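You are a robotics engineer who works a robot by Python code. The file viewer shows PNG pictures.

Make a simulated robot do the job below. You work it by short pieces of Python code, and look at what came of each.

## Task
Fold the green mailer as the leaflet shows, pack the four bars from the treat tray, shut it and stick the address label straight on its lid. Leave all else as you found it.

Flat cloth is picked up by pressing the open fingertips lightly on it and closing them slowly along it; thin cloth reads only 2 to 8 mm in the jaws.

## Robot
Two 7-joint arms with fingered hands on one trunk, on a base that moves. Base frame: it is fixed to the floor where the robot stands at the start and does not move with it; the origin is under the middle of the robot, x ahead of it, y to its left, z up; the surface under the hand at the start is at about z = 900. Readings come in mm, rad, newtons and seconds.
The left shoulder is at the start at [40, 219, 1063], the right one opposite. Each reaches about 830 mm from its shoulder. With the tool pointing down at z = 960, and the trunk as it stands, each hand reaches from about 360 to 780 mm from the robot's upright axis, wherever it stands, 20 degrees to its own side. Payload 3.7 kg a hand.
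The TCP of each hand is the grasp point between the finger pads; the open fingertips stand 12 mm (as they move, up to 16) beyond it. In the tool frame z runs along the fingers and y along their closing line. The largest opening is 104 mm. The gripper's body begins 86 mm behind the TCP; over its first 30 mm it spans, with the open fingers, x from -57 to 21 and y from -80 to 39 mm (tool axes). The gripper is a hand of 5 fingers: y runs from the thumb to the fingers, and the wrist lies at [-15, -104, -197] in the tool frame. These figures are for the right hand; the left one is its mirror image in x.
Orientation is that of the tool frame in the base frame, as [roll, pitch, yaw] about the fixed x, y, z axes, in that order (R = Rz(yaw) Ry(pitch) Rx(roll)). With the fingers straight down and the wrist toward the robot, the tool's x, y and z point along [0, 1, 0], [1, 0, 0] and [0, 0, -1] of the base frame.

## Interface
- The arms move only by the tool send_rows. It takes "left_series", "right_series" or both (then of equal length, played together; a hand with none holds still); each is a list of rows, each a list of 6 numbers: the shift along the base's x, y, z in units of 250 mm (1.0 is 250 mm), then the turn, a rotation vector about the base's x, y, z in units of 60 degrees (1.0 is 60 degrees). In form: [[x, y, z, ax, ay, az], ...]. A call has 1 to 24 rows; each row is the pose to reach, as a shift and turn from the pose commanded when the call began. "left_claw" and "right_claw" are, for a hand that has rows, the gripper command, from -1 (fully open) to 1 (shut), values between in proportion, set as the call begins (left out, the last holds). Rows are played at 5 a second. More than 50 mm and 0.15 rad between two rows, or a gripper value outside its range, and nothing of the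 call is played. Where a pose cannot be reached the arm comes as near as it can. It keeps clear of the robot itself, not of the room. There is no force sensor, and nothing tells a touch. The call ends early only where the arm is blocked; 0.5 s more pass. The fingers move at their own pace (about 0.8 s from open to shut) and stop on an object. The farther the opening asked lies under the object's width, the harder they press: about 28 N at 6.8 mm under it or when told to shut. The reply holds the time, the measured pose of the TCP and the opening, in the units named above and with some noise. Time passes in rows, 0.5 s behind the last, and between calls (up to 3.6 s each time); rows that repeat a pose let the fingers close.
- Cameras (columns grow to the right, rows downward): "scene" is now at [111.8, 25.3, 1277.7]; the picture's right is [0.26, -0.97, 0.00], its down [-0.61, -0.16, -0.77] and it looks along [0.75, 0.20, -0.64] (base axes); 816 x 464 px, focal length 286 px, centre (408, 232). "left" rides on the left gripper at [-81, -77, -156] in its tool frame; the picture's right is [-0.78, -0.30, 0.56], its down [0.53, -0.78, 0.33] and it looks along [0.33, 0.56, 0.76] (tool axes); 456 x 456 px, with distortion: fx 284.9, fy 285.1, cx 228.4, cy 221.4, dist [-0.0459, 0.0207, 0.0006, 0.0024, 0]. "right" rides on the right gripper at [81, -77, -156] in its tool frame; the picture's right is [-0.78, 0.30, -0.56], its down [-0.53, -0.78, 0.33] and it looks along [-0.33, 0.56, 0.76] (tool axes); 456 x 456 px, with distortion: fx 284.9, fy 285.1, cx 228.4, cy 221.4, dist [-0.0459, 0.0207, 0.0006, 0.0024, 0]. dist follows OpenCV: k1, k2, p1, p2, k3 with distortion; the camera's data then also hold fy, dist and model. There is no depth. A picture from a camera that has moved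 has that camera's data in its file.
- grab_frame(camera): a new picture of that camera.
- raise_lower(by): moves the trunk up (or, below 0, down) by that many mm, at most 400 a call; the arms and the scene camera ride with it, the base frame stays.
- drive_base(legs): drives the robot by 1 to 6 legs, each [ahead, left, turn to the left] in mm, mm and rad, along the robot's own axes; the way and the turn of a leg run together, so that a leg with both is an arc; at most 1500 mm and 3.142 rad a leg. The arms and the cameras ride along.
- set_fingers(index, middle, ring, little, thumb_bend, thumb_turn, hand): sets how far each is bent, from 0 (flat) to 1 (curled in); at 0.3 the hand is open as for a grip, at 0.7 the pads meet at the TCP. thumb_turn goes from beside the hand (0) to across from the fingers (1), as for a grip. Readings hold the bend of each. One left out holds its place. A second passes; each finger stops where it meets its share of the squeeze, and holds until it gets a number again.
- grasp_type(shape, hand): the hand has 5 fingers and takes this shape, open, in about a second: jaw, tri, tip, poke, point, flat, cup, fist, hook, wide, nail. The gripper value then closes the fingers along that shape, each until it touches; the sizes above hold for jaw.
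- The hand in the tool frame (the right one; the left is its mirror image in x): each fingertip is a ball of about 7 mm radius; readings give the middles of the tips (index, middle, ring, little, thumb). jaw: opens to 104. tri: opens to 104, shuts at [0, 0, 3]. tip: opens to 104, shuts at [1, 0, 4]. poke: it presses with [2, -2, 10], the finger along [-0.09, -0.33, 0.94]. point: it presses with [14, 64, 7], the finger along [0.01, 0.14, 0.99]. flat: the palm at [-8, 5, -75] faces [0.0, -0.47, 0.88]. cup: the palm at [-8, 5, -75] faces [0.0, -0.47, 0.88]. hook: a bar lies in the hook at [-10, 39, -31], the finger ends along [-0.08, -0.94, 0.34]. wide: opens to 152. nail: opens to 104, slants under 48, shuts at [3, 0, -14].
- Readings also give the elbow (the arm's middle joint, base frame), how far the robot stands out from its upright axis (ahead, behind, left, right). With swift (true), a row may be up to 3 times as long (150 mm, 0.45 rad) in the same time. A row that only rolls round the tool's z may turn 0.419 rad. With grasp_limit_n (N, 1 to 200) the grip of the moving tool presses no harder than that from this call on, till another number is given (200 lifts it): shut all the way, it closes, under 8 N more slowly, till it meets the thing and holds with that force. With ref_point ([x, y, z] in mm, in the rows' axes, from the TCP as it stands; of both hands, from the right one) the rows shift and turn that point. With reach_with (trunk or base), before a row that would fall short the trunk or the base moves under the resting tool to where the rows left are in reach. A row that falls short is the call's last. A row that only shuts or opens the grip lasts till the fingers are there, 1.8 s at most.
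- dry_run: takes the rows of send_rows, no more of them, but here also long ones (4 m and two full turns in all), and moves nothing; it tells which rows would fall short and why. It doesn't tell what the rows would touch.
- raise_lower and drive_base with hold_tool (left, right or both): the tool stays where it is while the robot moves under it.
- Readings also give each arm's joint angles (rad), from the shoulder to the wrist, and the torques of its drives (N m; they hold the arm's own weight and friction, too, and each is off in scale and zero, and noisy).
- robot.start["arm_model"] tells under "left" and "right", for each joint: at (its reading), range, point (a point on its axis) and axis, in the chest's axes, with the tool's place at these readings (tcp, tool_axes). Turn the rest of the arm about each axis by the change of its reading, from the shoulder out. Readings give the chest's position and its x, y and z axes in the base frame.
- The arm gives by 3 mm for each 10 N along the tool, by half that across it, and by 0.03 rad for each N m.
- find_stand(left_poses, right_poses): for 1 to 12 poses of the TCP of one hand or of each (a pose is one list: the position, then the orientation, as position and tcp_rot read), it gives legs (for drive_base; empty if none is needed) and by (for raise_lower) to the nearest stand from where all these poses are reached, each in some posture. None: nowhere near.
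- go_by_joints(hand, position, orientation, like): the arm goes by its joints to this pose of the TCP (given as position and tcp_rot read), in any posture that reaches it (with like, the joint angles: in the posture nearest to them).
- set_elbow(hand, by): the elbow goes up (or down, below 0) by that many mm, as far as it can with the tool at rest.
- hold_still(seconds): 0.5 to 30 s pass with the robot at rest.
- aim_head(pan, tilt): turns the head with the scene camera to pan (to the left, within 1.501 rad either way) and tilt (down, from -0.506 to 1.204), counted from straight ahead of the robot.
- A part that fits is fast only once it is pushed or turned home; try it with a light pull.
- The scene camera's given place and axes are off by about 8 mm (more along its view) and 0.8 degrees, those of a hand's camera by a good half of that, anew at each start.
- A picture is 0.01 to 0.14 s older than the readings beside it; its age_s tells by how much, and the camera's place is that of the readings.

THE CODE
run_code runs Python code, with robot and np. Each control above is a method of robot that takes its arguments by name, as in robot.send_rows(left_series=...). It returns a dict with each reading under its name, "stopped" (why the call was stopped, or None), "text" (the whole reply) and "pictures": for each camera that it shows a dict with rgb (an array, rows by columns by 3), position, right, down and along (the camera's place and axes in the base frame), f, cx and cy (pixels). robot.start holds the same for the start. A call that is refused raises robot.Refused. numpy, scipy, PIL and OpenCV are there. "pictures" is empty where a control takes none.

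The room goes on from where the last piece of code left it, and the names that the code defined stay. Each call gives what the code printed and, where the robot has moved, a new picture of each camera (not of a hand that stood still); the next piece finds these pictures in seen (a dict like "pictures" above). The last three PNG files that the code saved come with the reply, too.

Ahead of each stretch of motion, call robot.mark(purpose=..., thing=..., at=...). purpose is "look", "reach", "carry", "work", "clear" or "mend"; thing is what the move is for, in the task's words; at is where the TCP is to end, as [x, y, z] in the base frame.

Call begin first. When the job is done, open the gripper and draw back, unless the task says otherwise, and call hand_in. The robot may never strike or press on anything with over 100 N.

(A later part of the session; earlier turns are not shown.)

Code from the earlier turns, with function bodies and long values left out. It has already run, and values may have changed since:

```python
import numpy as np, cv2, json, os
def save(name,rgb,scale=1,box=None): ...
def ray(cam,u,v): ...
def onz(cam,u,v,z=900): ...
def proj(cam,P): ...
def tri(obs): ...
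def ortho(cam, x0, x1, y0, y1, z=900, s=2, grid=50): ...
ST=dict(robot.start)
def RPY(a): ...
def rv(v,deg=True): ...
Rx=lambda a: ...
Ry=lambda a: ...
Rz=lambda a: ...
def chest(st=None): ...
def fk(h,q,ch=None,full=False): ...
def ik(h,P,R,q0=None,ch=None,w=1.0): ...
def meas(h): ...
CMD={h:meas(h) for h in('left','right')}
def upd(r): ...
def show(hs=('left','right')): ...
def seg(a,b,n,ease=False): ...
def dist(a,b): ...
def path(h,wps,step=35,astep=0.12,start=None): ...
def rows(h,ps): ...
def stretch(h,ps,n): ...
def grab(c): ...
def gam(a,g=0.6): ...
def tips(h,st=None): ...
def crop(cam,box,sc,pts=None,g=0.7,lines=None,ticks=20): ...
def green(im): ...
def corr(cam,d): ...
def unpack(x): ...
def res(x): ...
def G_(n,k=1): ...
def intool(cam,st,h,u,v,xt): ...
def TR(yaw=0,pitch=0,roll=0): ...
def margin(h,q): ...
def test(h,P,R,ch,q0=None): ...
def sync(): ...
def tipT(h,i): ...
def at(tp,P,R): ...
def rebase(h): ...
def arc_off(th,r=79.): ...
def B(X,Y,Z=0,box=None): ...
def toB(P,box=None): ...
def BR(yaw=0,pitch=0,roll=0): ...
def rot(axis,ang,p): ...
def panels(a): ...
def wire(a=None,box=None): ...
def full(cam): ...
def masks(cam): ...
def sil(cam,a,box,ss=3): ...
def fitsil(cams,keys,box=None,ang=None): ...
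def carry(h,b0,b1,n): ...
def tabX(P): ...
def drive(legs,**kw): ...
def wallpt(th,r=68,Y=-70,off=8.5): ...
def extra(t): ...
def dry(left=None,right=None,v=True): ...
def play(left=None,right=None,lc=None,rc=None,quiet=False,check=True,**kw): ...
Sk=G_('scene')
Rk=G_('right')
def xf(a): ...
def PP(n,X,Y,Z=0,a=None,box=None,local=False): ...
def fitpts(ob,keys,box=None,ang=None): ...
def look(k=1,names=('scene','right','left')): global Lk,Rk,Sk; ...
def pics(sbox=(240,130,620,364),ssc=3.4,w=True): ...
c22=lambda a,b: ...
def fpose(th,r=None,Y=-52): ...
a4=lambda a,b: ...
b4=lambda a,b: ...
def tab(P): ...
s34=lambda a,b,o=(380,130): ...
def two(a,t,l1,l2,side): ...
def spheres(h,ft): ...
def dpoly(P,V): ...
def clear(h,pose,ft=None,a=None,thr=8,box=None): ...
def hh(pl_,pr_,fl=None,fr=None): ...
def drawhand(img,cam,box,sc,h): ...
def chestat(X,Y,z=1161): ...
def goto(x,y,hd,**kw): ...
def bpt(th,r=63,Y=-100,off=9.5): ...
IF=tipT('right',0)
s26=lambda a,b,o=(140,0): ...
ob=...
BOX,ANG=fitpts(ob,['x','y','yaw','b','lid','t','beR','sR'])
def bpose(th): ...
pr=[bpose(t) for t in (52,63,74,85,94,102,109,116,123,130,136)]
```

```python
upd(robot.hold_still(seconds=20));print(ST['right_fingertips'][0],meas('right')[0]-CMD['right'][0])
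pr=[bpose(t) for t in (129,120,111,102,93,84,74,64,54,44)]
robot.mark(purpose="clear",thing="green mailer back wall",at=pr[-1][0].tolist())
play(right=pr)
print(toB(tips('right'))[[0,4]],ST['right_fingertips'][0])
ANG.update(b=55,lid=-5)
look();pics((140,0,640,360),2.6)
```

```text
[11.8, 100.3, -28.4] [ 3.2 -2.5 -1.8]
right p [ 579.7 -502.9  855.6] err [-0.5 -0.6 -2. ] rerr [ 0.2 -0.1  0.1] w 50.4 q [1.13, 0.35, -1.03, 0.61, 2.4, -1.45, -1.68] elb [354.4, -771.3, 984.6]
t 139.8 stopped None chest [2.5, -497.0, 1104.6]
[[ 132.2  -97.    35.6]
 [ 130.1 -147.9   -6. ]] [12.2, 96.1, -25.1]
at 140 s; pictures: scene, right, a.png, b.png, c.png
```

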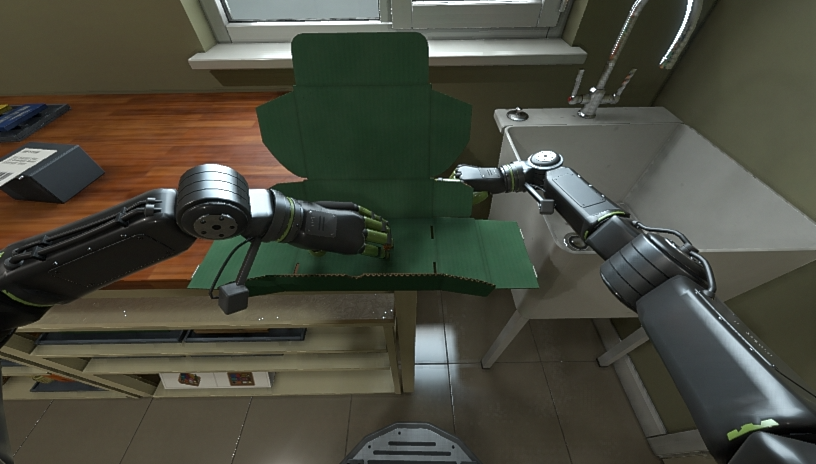

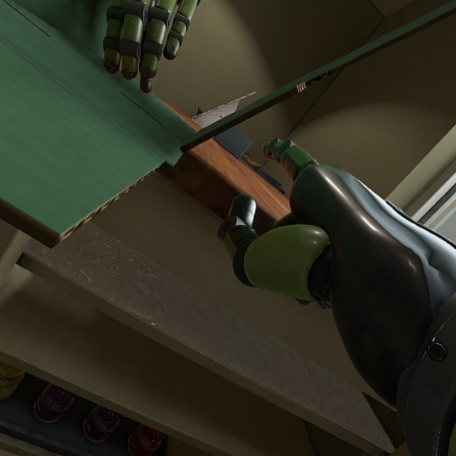

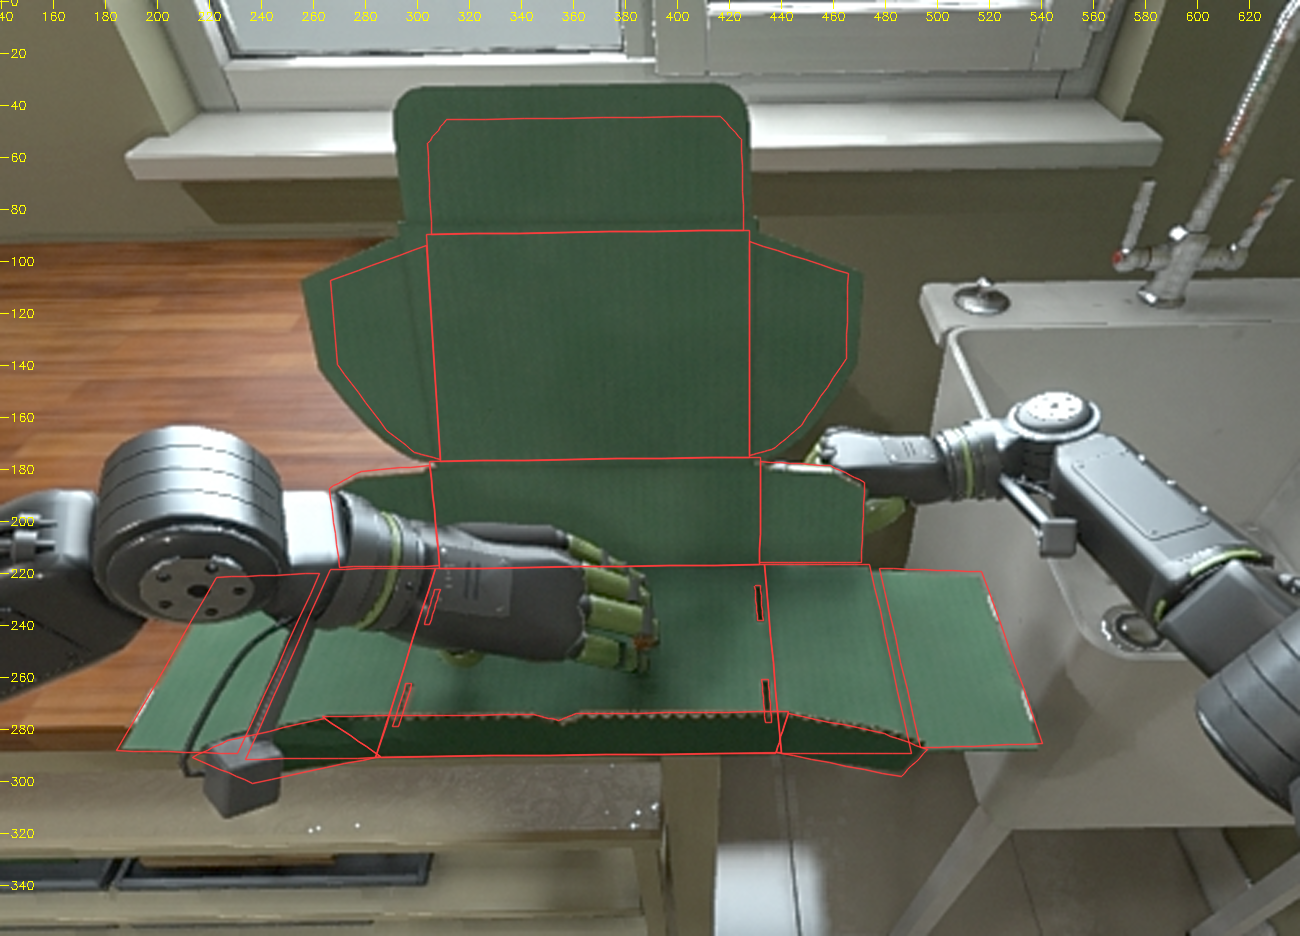

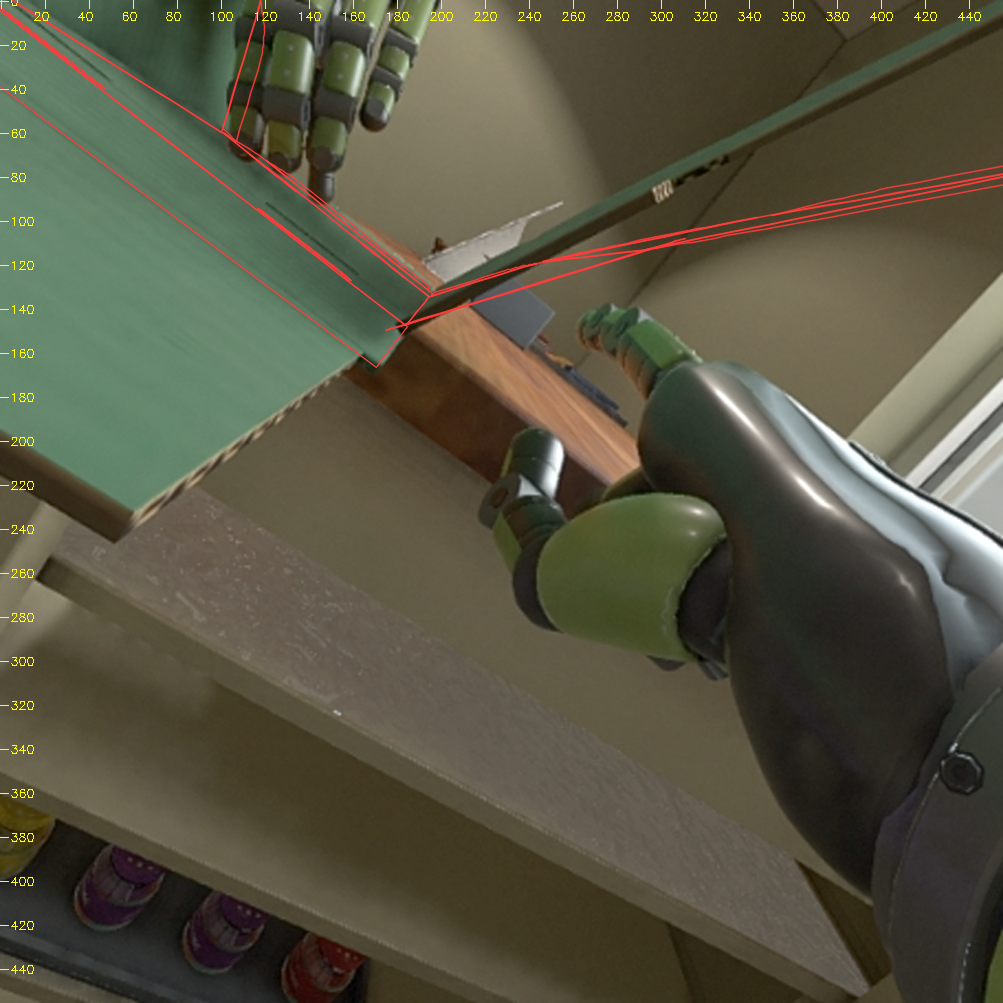

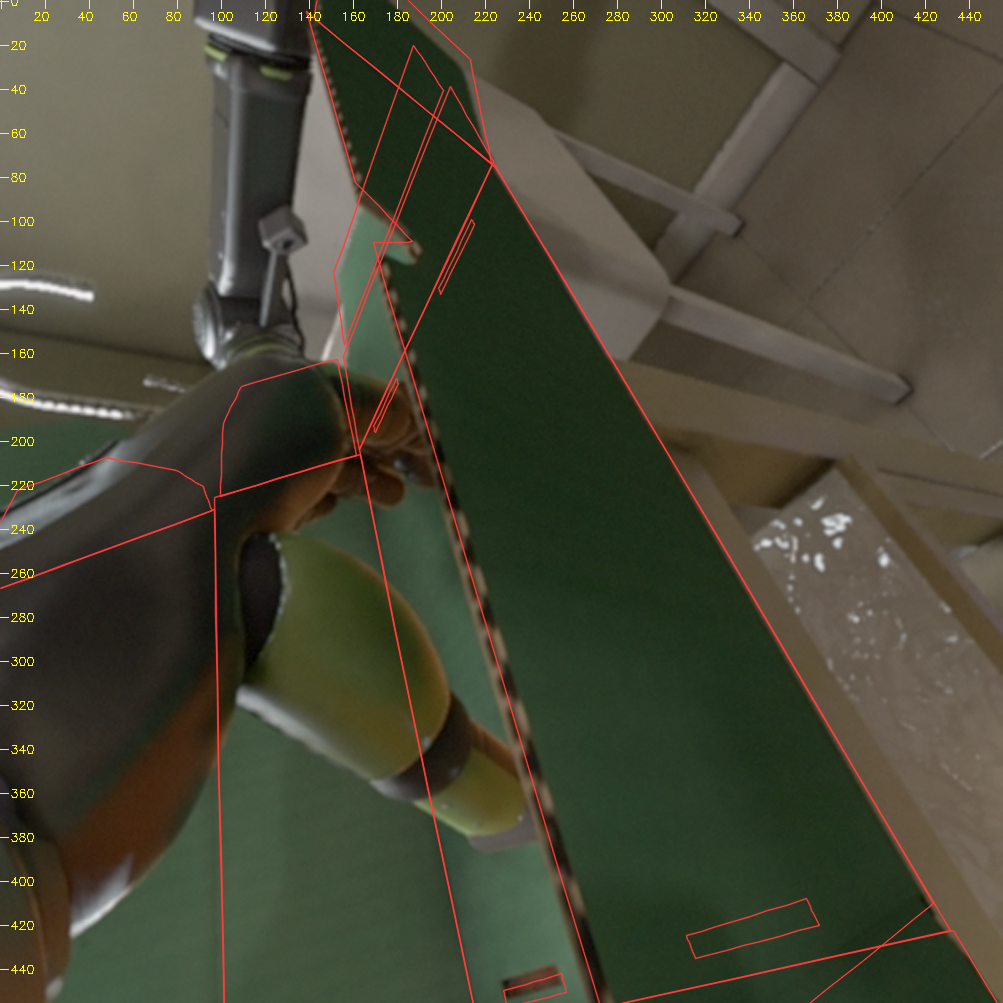

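```python
ob=[(Sk,'lfL',285,181.5,s26(302,281)),(Sk,'lfR',285,-181.5,s26(862,274)),(Sk,'t',386.5,93,s26(422,88)),(Sk,'t',386.5,-93,s26(722,85)),(Sk,'lid',314.5,110,s26(400,221)),(Sk,'lid',314.5,-110,s26(755,217)),(Sk,'b',159.5,112.5,s26(437,463)),(Sk,'b',159.5,-112.5,s26(755,461)),(Rk,'beR',141,-196,c22(653,190)),(Sk,'iL',-73.5,286.5,s26(123,750)),(Sk,'iR',-73.5,-286.5,s26(1037,745)),(Rk,'iR',73.5,-286.5,c22(135,512)),(Sk,'floor',58.5,-117.5,s26(759,587)),(Sk,'floor',-25.5,-117.5,s26(766,681))]
BOX,ANG=fitpts(ob,['x','y','yaw','b','lid','t','sR'],ang=dict(ANG,b=66,beR=0));print(BOX,ANG)
```

```text
res [[-0.2, -3.5], [-0.4, -3.7], [-1.0, 0.7], [0.8, 0.1], [2.0, -0.5], [-1.5, -0.8], [-1.7, 0.8], [-1.0, 0.0], [1.0, -0.3], [-1.9, -0.0], [2.9, -1.5], [-0.2, -0.1], [-0.2, -0.8], [0.1, -0.9]]
{'c': array([ 413.8, -371.8,  902. ]), 'yaw': np.float64(7.295307843550522)} {'f': 75.5, 'feL': -12, 'feR': -12, 'b': np.float64(69.11074225913458), 'lid': np.float64(-9.086766198708336), 't': np.float64(-3.729792391402624), 'beR': 0, 'sR': np.float64(-0.8184805940117283)}
at 140 s; pictures: none, as the robot has not moved
```

```python
pr=[bpose(t) for t in (56,68,80,91,100,108,115,122,129,136)]
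robot.mark(purpose="work",thing="green mailer back wall",at=pr[-1][0].tolist())
play(right=pr,quiet=True)
for i in range(2):
    upd(robot.hold_still(seconds=28));print(ST['right_fingertips'][0],meas('right')[0]-CMD['right'][0],toB(tips('right'))[0])
pr=[bpose(t) for t in (129,120,111,102,93,84,74,64,56)]
robot.mark(purpose="clear",thing="green mailer back wall",at=pr[-1][0].tolist())
play(right=pr)
print(toB(tips('right'))[[0,4]],ST['right_fingertips'][0])
ANG.update(b=78,lid=-12)
look();pics((140,0,640,360),2.6)
```

```text
[12.4, 97.0, -26.0] [2.2 1.2 1. ] [ 44.6 -93.5  54.4]
[11.6, 97.6, -26.5] [-0.1  0.6  2.2] [ 42.3 -93.2  56.1]
right p [ 572.7 -506.2  867.2] err [-1.3 -1.1 -1.7] rerr [-0.2 -0.1  0.1] w 50.4 q [1.14, 0.38, -1.03, 0.69, 2.39, -1.46, -1.63] elb [354.2, -782.7, 985.0]
t 201.1 stopped None chest [3.3, -495.3, 1101.0]
[[ 122.7  -96.7   46.1]
 [ 122.  -148.9    5.5]] [11.9, 96.5, -25.3]
at 201 s; pictures: scene, right, a.png, b.png, c.png
```

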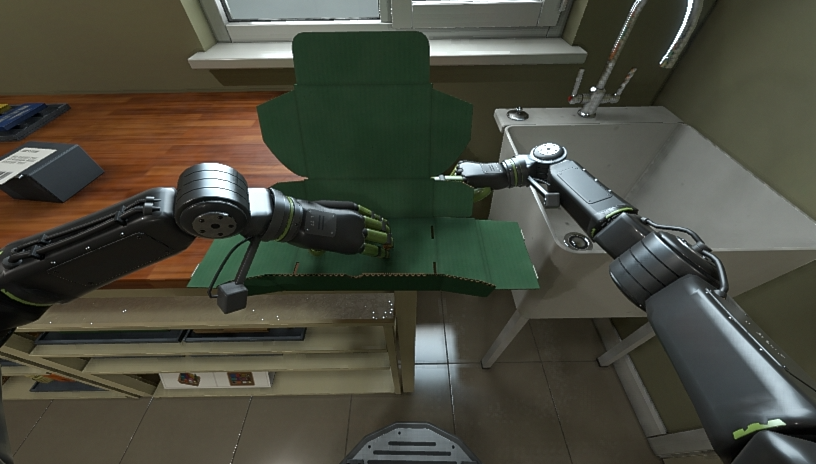

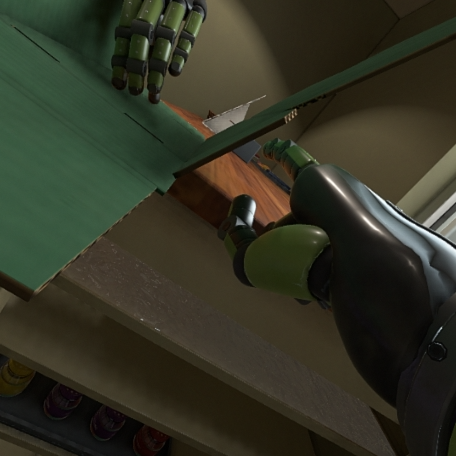

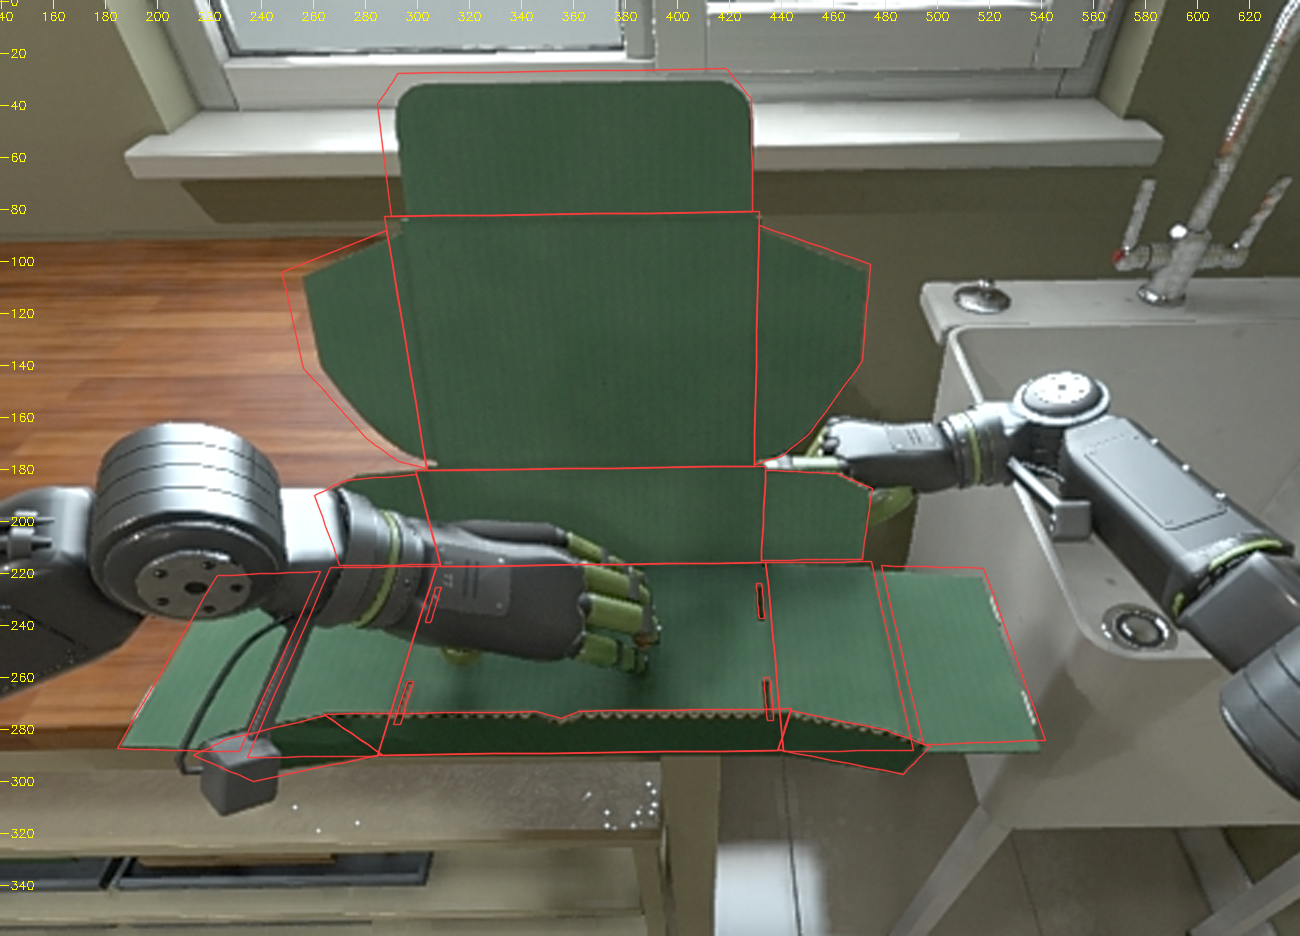

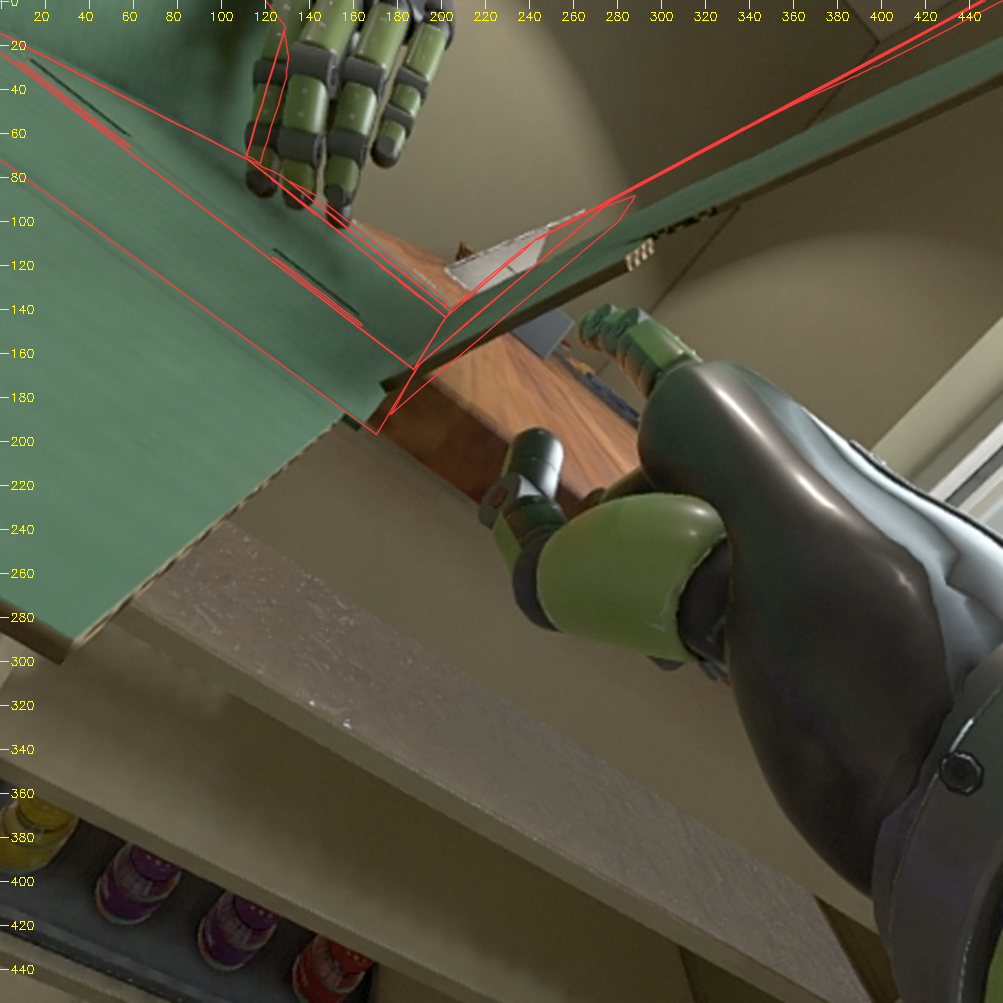

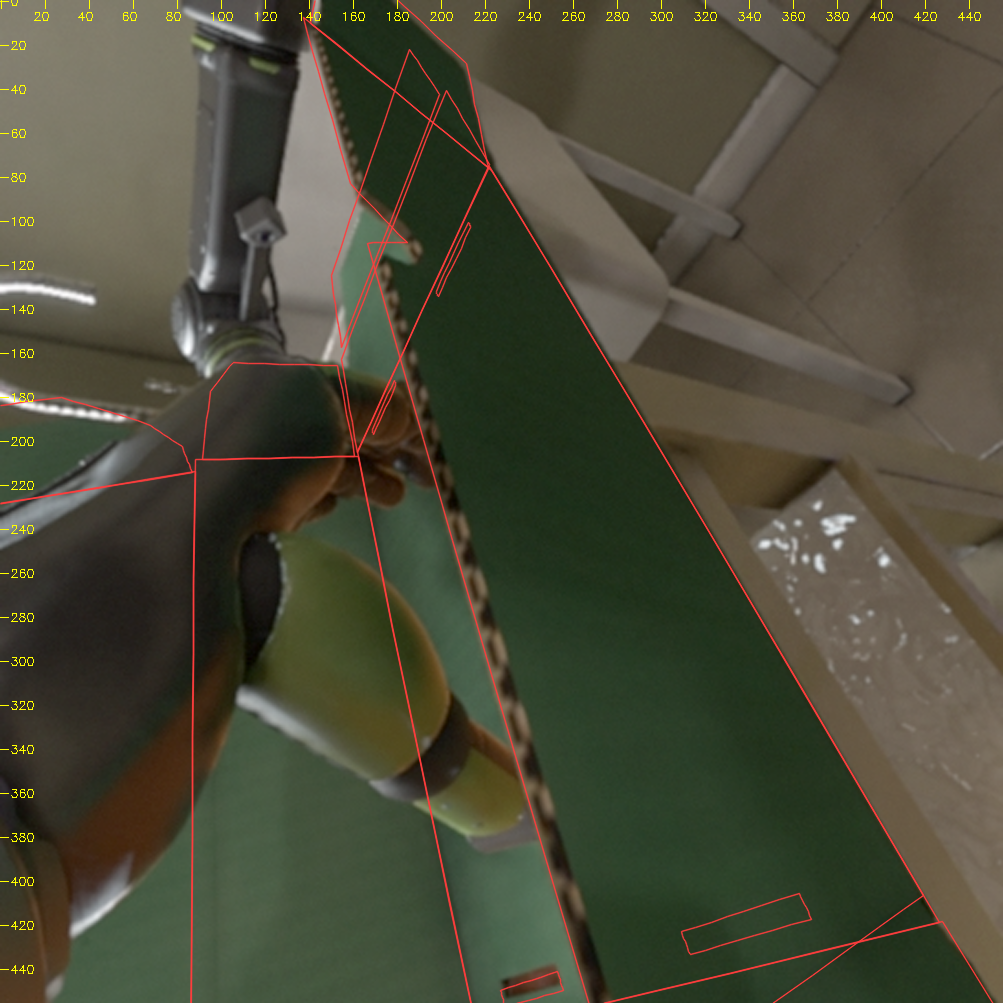

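```python
ANG.update(b=68.5,lid=-8,t=-2,beR=0,sR=-1)
IF=tipT('right',0);print(IF,ST['right_fingertips'])
def earpose(ear,phi,yaw,pit,r=50,l=57,off=9,tp=None,comp=0.8):
    s=1 if ear[-1]=='L' else -1;w=ear[0];a=dict(ANG);a[ear]=phi
    a[w]=min(88,ANG[w]+comp*max(phi,0)*(r/l)/3.1*np.cos(np.radians(phi)))
    P=PP(ear,(80+r)*(1 if w=='b' else -1),s*(120.5+l),-off-1,a)
    return at(IF if tp is None else tp,P,BR(yaw,pit)),a
be=[earpose('beR',ph,np.interp(ph,[0,40,125],[98,92,62]),np.interp(ph,[0,60],[26,14])) for ph in(-6,8,22,36,50,64,78,92,104,114,122)]
for p,a in be: print(a['beR'],round(a['b']),toB(p[0]+p[1]@IF),clear('right',p,None,a,5),hh(CMD['left'],p))
pr1=path('right',[(*at(IF,B(122,-150,46),BR(97,32)),18),(*be[0][0],15)])+[p for p,a in be[1:]]
dry(right=pr1)
```

```text
[ 11.9  96.5 -25.3] [[11.9, 96.5, -25.3], [-9.9, -7.0, -56.7], [-24.1, -9.4, -61.5], [-36.7, -8.7, -67.3], [18.0, 30.6, -27.0]]
-6 68 [ 113.1 -176.1   40.7] index/beR:-0 ('little', 'index', 157)
8 70 [  98.7 -178.3   46.4] index/beR:2 ('little', 'index', 152)
22 73 [  83.  -177.1   51.4] index/beR:2 ('little', 'index', 144)
36 75 [  68.3 -172.5   54.9] index/beR:2 ('little', 'index', 134)
50 76 [  56.2 -164.8   57.6] index/beR:2 ('little', 'index', 124)
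64 75 [  47.8 -154.5   60.5] index/beR:2 ('little', 'index', 112)
78 72 [  44.2 -142.1   64. ] index/beR:2 ('little', 'index', 100)
92 68 [  45.9 -128.5   68. ] index/beR:2 ('little', 'index', 89)
104 63 [  51.5 -116.4   70.9] index/beR:2 ('little', 'index', 81)
114 58 [  58.9 -106.5   72.2] index/beR:2 ('little', 'index', 76)
122 54 [ 66.2 -98.8  72. ] index/beR:2 ('little', 'index', 74)
every row is in reach
at 203 s; pictures: scene
```

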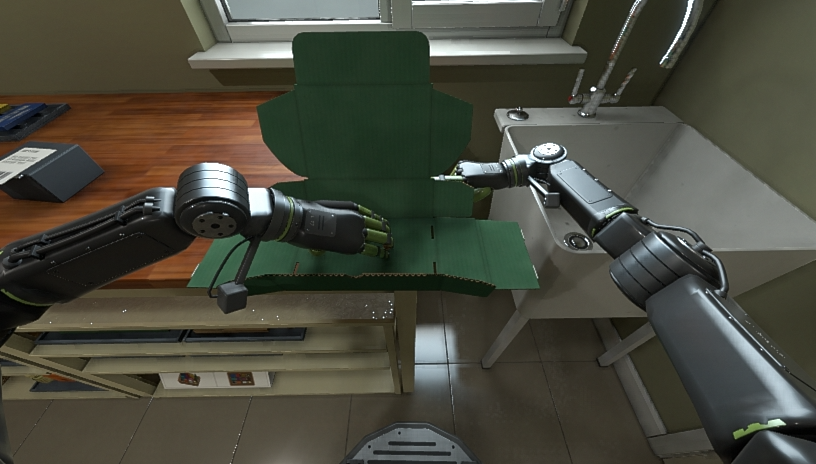

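```python
import inspect
print(BOX, ANG)
show()
look()
pics()
```

```text
{'c': array([ 413.8, -371.8,  902. ]), 'yaw': np.float64(7.295307843550522)} {'f': 75.5, 'feL': -12, 'feR': -12, 'b': 68.5, 'lid': -8, 't': -2, 'beR': 0, 'sR': -1}
left p [ 398.9 -348.8  911.1] err [-0.4  1.3  8.3] rerr [-0.5 -0.6 -0.4] w 92.0 q [1.16, 1.0, -1.13, 2.25, 1.36, -0.98, -0.51] elb [165.1, 0.8, 1034.0]
right p [ 572.7 -506.2  867.2] err [-1.3 -1.1 -1.7] rerr [-0.2 -0.1  0.1] w 50.4 q [1.14, 0.38, -1.03, 0.69, 2.39, -1.46, -1.63] elb [354.2, -782.7, 985.0]
t 201.1 stopped None chest [3.3, -495.3, 1101.0]
at 205 s; pictures: a.png, b.png, c.png
```

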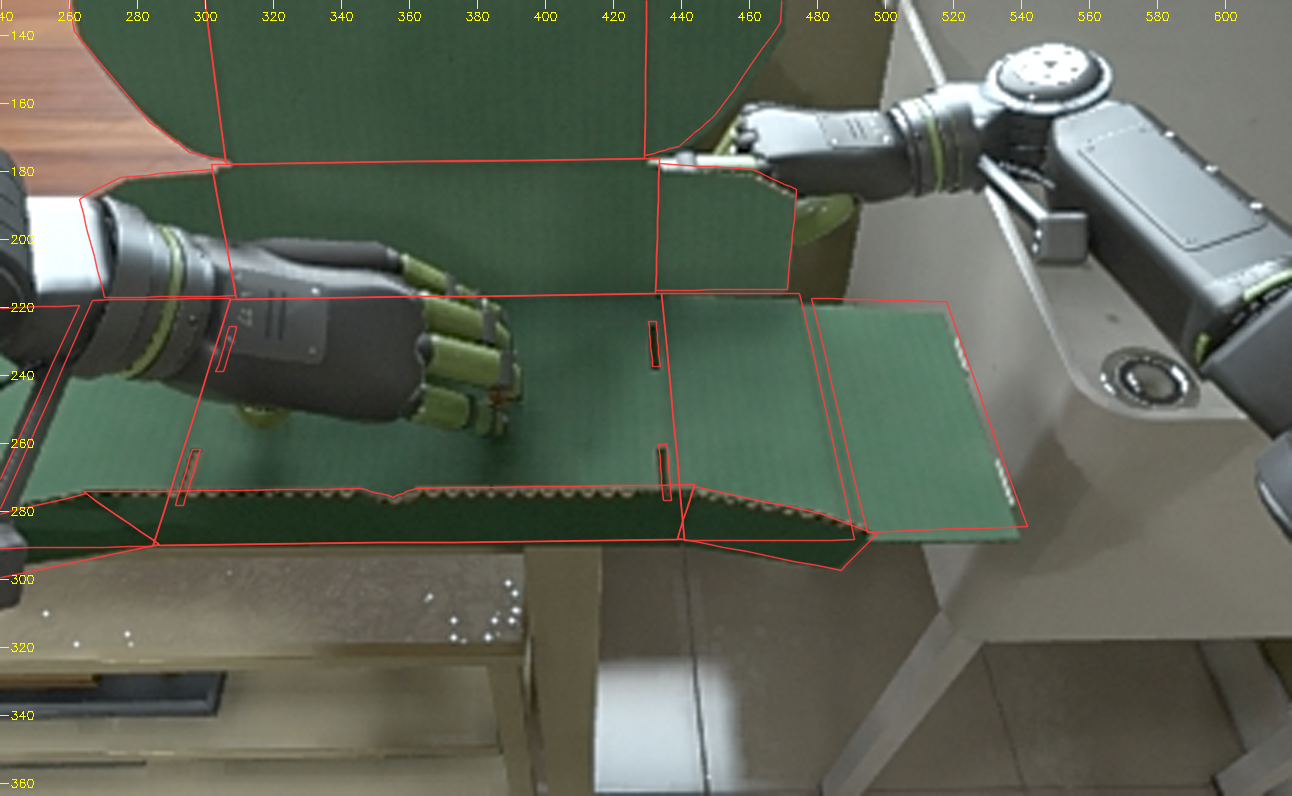

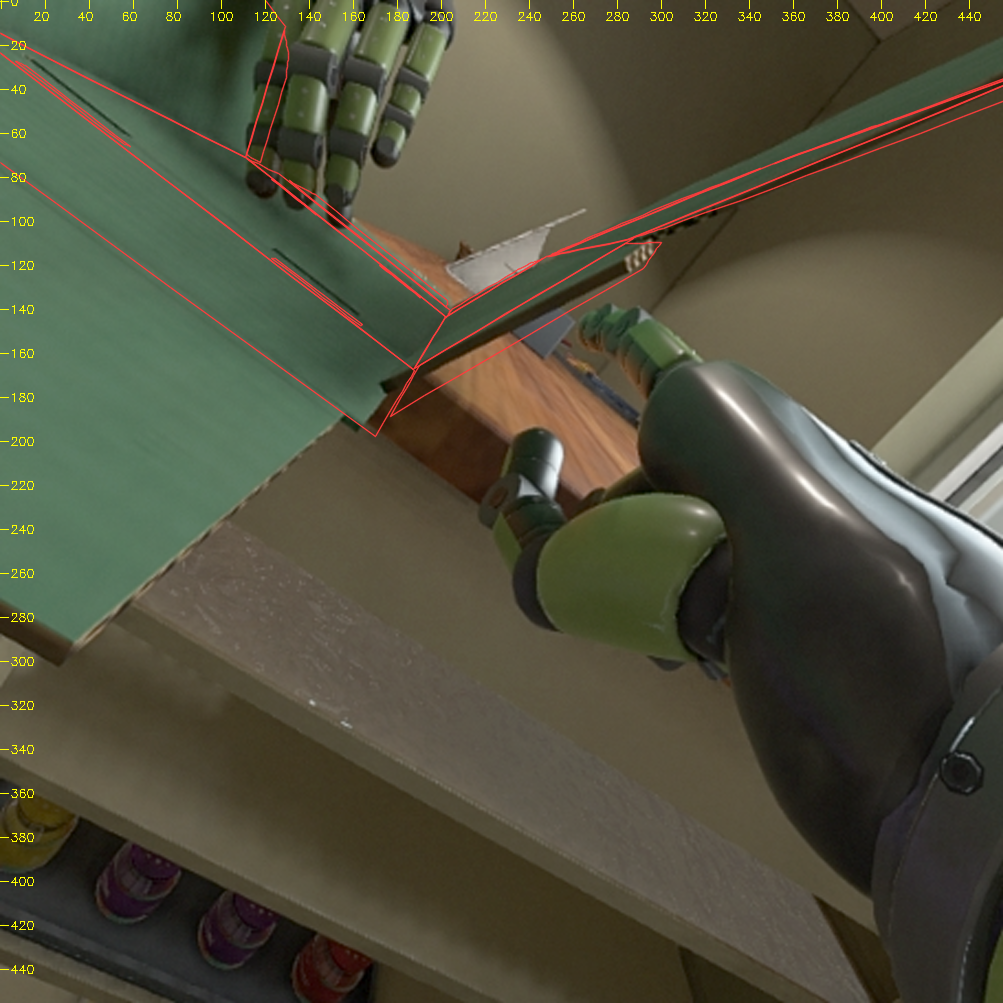

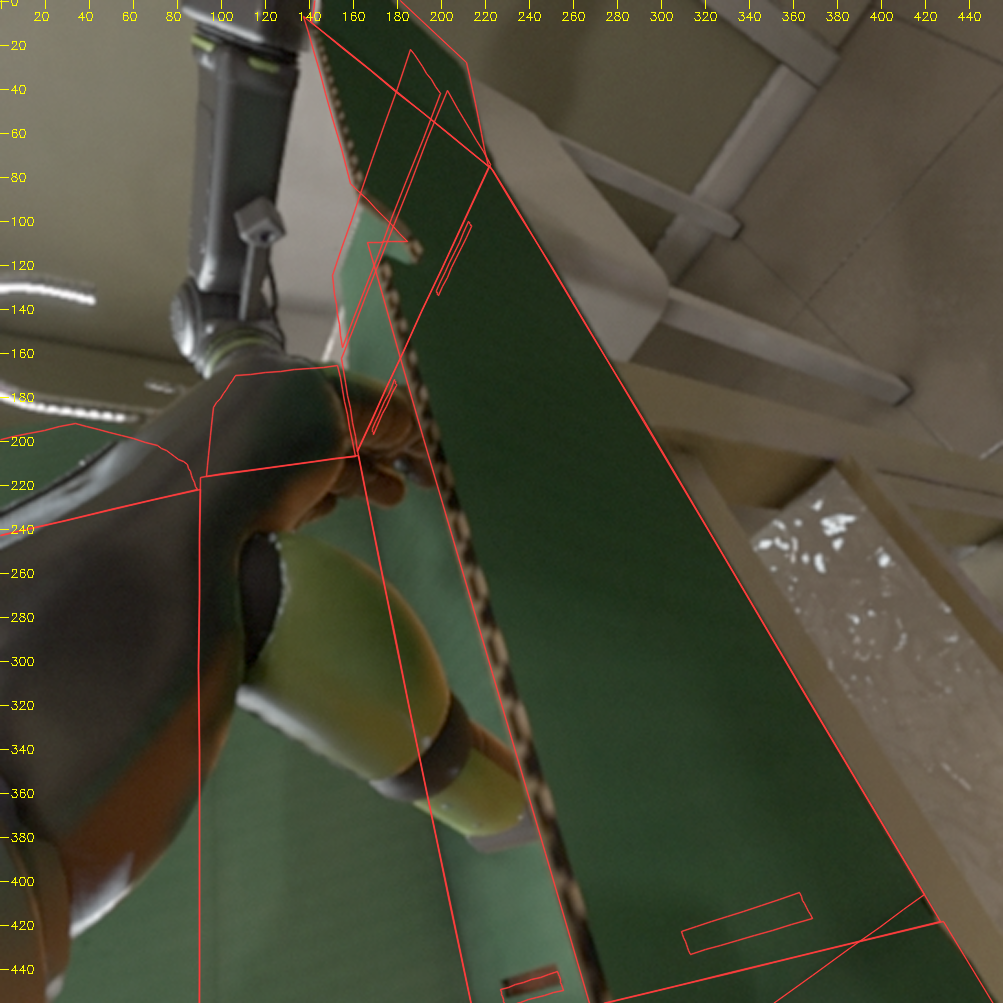

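```python
print(len(pr1)); print(be if not isinstance(be,list) else len(be))
for i,p in enumerate(pr1):
    t=toB(p[0]+p[1]@IF)
    print(i,np.round(t),np.round(toB(p[0])),np.round(Rz(-BOX['yaw'])@p[1][:,2],2))
print(dry(None,pr1))
```

```text
17
11
0 [ 124. -109.   48.] [ 142. -169.  -32.] [-0.1  0.6 -0.8]
1 [ 123. -123.   47.] [ 142. -184.  -30.] [-0.1  0.6 -0.8]
2 [ 123. -136.   47.] [ 142. -200.  -28.] [-0.1  0.6 -0.8]
3 [ 122. -150.   46.] [ 142. -216.  -27.] [-0.1  0.5 -0.8]
4 [ 119. -159.   44.] [ 140. -227.  -26.] [-0.1  0.5 -0.9]
5 [ 116. -167.   43.] [ 138. -238.  -25.] [-0.1  0.5 -0.9]
6 [ 113. -176.   41.] [ 135. -249.  -24.] [-0.1  0.4 -0.9]
7 [  99. -178.   46.] [ 120. -254.  -16.] [-0.1  0.4 -0.9]
8 [  83. -177.   51.] [ 101. -256.   -8.] [-0.   0.4 -0.9]
9 [  68. -172.   55.] [  84. -255.   -0.] [-0.   0.3 -0.9]
10 [  56. -165.   58.] [  66. -251.    7.] [ 0.   0.3 -1. ]
11 [  48. -154.   61.] [  50. -243.   13.] [ 0.   0.2 -1. ]
12 [  44. -142.   64.] [  39. -230.   16.] [ 0.1  0.2 -1. ]
13 [  46. -129.   68.] [  33. -216.   20.] [ 0.1  0.2 -1. ]
14 [  52. -116.   71.] [  32. -203.   23.] [ 0.1  0.2 -1. ]
15 [  59. -106.   72.] [  34. -191.   24.] [ 0.1  0.2 -1. ]
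16 [ 66. -99.  72.] [  37. -182.   24.] [ 0.1  0.2 -1. ]
every row is in reach
True
at 208 s; pictures: scene
```

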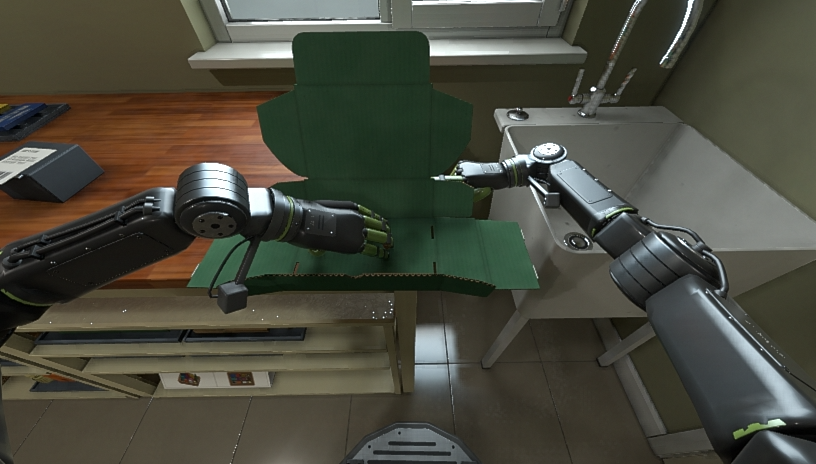

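```python
for p,a in be:
    print(np.round(toB(p[0])),round(a['beR']),round(a['b'],1),clear('right',p,a=a,thr=10),hh(meas('left'),p))
```

```text
[ 135. -249.  -24.] -6 68.5 index/beR:-0 indexP/beR:9 ('little', 'index', 159)
[ 120. -254.  -16.] 8 70.3 index/beR:2 ('little', 'index', 153)
[ 101. -256.   -8.] 22 73.1 index/beR:2 ('little', 'index', 145)
[  84. -255.   -0.] 36 75.1 index/beR:2 ('little', 'index', 135)
[  66. -251.    7.] 50 75.8 index/beR:2 ('little', 'index', 124)
[  50. -243.   13.] 64 74.9 index/beR:2 ('little', 'index', 113)
[  39. -230.   16.] 78 72.2 index/beR:2 ('little', 'index', 100)
[  33. -216.   20.] 92 67.8 index/beR:2 ('little', 'index', 88)
[  32. -203.   23.] 104 62.8 index/beR:2 ('little', 'index', 80)
[  34. -191.   24.] 114 58.0 index/beR:2 ('little', 'index', 75)
[  37. -182.   24.] 122 53.9 index/beR:2 ('little', 'index', 72)
at 208 s; pictures: none, as the robot has not moved
```

```python
robot.mark(purpose='work',thing='back right ear of the green mailer',at=[float(v) for v in pr1[-1][0]])
play(right=pr1)
look()
a_=dict(ANG);a_['beR']=115;a_['b']=58
l=wire(a_) if 'a' in inspect.signature(wire).parameters else wire()
save('a.png',crop(Sk,(240,130,620,364),3.4,lines=l));save('b.png',crop(Rk,full(Rk),2.2,lines=l))
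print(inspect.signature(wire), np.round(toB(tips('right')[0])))
```

```text
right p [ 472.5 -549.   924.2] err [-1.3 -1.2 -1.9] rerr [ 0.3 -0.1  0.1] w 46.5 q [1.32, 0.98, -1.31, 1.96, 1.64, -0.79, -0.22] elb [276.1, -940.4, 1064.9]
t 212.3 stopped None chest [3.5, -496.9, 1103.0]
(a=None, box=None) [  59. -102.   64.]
at 212 s; pictures: scene, right, a.png, b.png
```

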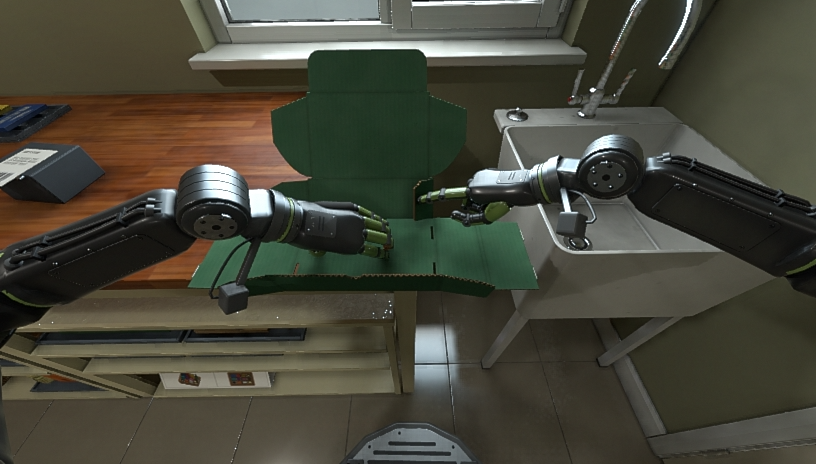

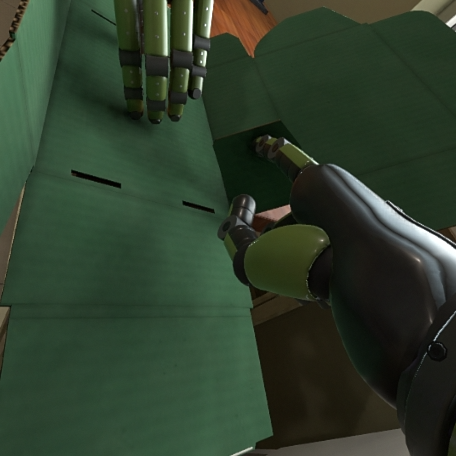

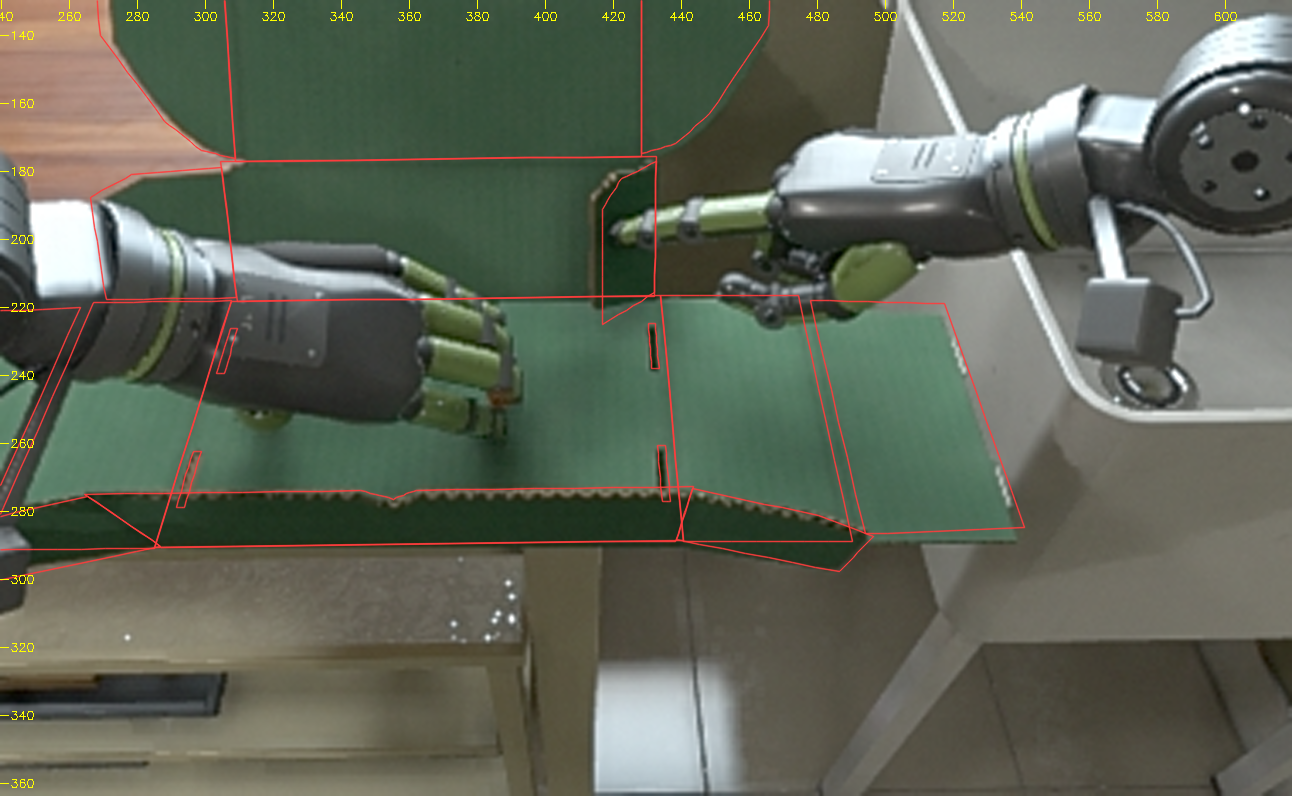

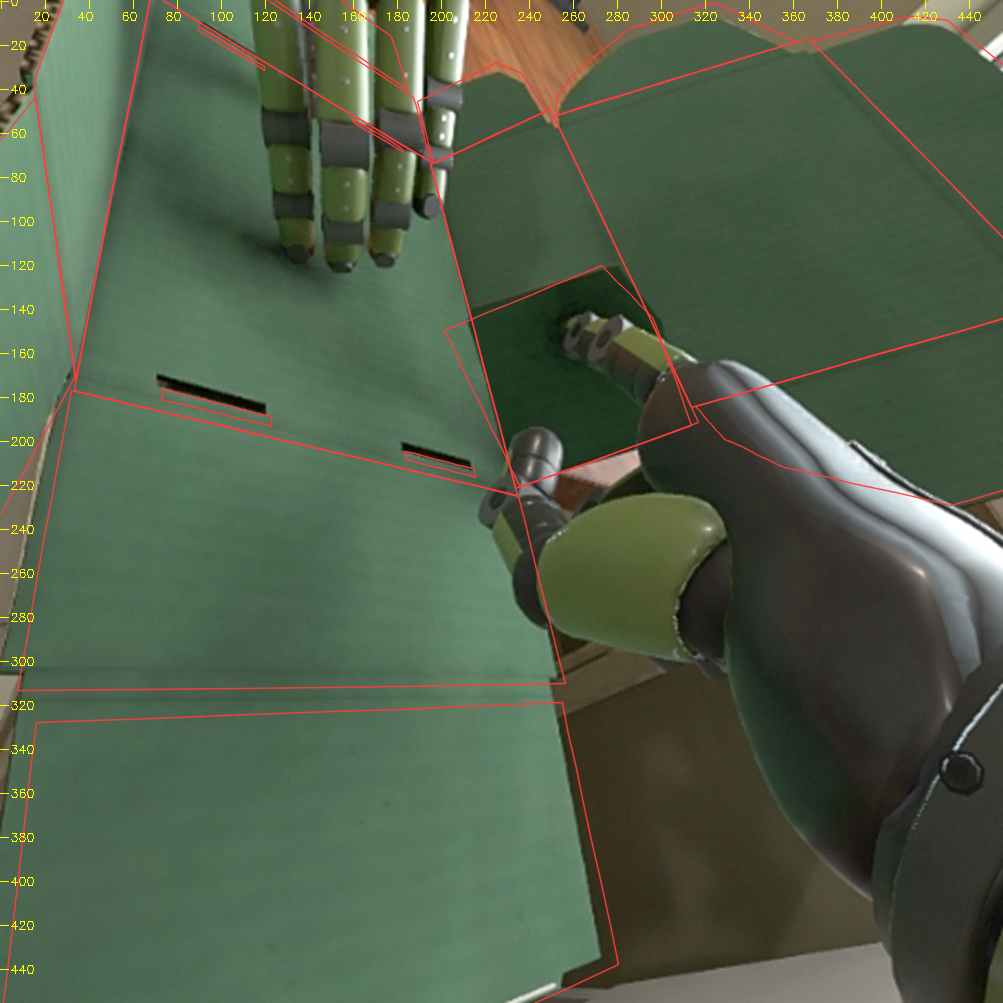

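```python
print(np.round(ST['right_fingertips'][0],1))
print([ (round(a['beR']), np.round(np.degrees(np.arctan2((Rz(-BOX['yaw'])@p[1])[1,1],(Rz(-BOX['yaw'])@p[1])[0,1])))) for p,a in be])
ANG['beR']=65
fe=[]
for phi,yaw,pit in [(-20,45,15),(-5,47,15),(10,50,15),(25,54,15),(40,60,15),(55,66,15),(70,73,15),(85,80,15),(98,87,15),(110,94,15),(120,100,15)]:
    p,a=earpose('feR',phi,yaw,pit,r=45,l=57)
    fe.append((p,a))
    print(phi,np.round(toB(p[0]+p[1]@IF)),np.round(toB(p[0])),round(a['f']),clear('right',p,a=a,thr=12),hh(meas('left'),p))
tr_=[at(IF,B(42,-165,72),BR(100,24)),at(IF,B(-20,-215,85),BR(80,20)),at(IF,B(-95,-222,70),BR(58,17)),at(IF,B(-128,-200,50),BR(47,15))]
pa=path('right',tr_+[fe[0][0]])
for p in pa: print(np.round(toB(p[0]+p[1]@IF)),clear('right',p,thr=14))
pb=path('right',[(p[0],p[1],16) for p,a in fe[1:]],start=pa[-1])
print(len(pa),len(pb));dry(None,pa+pb)
```

```text
[ 15.8  91.2 -20.3]
[(-6, np.float64(98.0)), (8, np.float64(97.0)), (22, np.float64(95.0)), (36, np.float64(93.0)), (50, np.float64(88.0)), (64, np.float64(84.0)), (78, np.float64(79.0)), (92, np.float64(74.0)), (104, np.float64(69.0)), (114, np.float64(66.0)), (122, np.float64(63.0))]
-20 [-119. -171.   36.] [-172. -240.  -13.] 76 index/feR:8 ('middleP', 'index', 153)
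-5 [-106. -176.   40.] [-156. -248.  -10.] 76 index/feR:9 ('middleP', 'index', 150)
10 [ -90. -178.   44.] [-136. -252.   -5.] 78 index/feR:8 ('middleP', 'index', 143)
25 [ -73. -176.   47.] [-114. -253.   -3.] 80 index/feR:8 ('middleP', 'index', 134)
40 [ -58. -171.   49.] [ -91. -252.   -1.] 82 index/feR:7 ('middleP', 'index', 124)
55 [ -46. -161.   50.] [ -70. -245.    1.] 82 index/feR:7 ('middleP', 'index', 112)
70 [ -38. -149.   53.] [ -52. -236.    3.] 80 index/feR:6 ('middleP', 'index', 99)
85 [ -36. -135.   56.] [ -39. -223.    7.] 77 index/feR:5 ('middleP', 'index', 86)
98 [ -38. -122.   60.] [ -31. -210.   11.] 73 index/feR:4 ('middleP', 'index', 74)
110 [ -44. -110.   63.] [ -26. -196.   14.] 68 index/feR:4 ('middleP', 'index', 65)
120 [ -52. -101.   65.] [ -25. -184.   15.] 63 index/feR:3 ('middleP', 'index', 59)
[  62. -107.   72.] indexP/beR:-0 index/beR:2 thumb/beR:4
[  58. -117.   72.] index/beR:-5 indexP/beR:-3
[  53. -127.   72.] index/beR:-7 indexP/beR:3
[  49. -139.   72.] index/beR:-8 indexP/beR:14
[  45. -151.   72.] index/beR:-3
[  42. -165.   72.] index/beR:9
[  26. -177.   75.] 
[  11. -189.   79.] 
[  -5. -202.   82.] 
[ -20. -215.   85.] 
[ -39. -216.   81.] 
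[ -57. -217.   78.] 
[ -76. -219.   74.] 
[ -95. -222.   70.] 
[-111. -211.   60.] index/feR:10
[-128. -200.   50.] 
[-119. -171.   36.] 
17 19
right hand would fall short: row 10, 11, 12, 13, 14, 15 (row 10: joint 4 at its end (1 is at the shoulder); short by 21.0 mm and 0.07 rad; another posture of the arm reaches the last pose; with reach_with the robot looks for a place from which the rows are in reach)
at 215 s; pictures: scene, right
```

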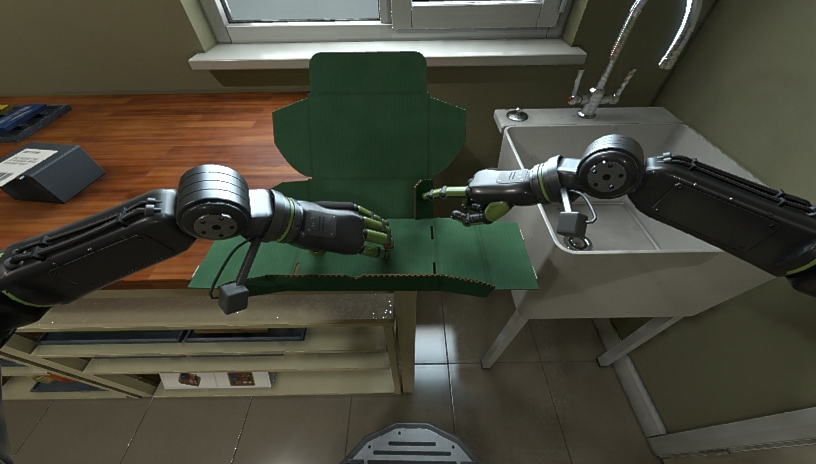

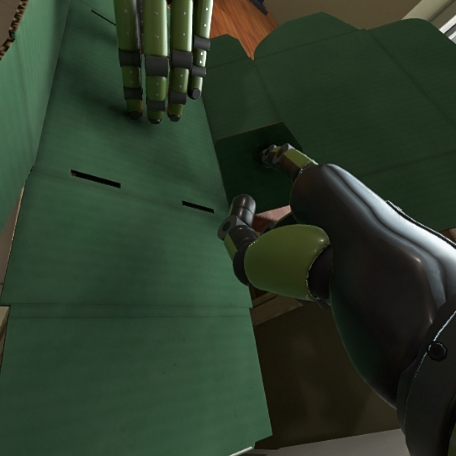

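```python
tr_=[at(IF,B(40,-168,72),BR(68,24)),at(IF,B(-20,-218,85),BR(72,20))]
pa=path('right',tr_)
robot.mark(purpose='reach',thing='front right ear of the green mailer',at=[float(v) for v in pa[-1][0]])
play(right=pa)
look();pics()
print(ST['right_fingertips'][0])
```

```text
right p [ 416.6 -673.4  930.5] err [-1.5 -0.   0.3] rerr [ 0.3 -0.1  0.1] w 50.1 q [1.04, 1.4, -1.08, 2.01, 2.26, -0.88, -0.98] elb [161.7, -1009.9, 1078.2]
t 216.3 stopped None chest [3.2, -497.3, 1103.0]
[11.7, 95.9, -24.1]
at 216 s; pictures: scene, right, a.png, b.png, c.png
```

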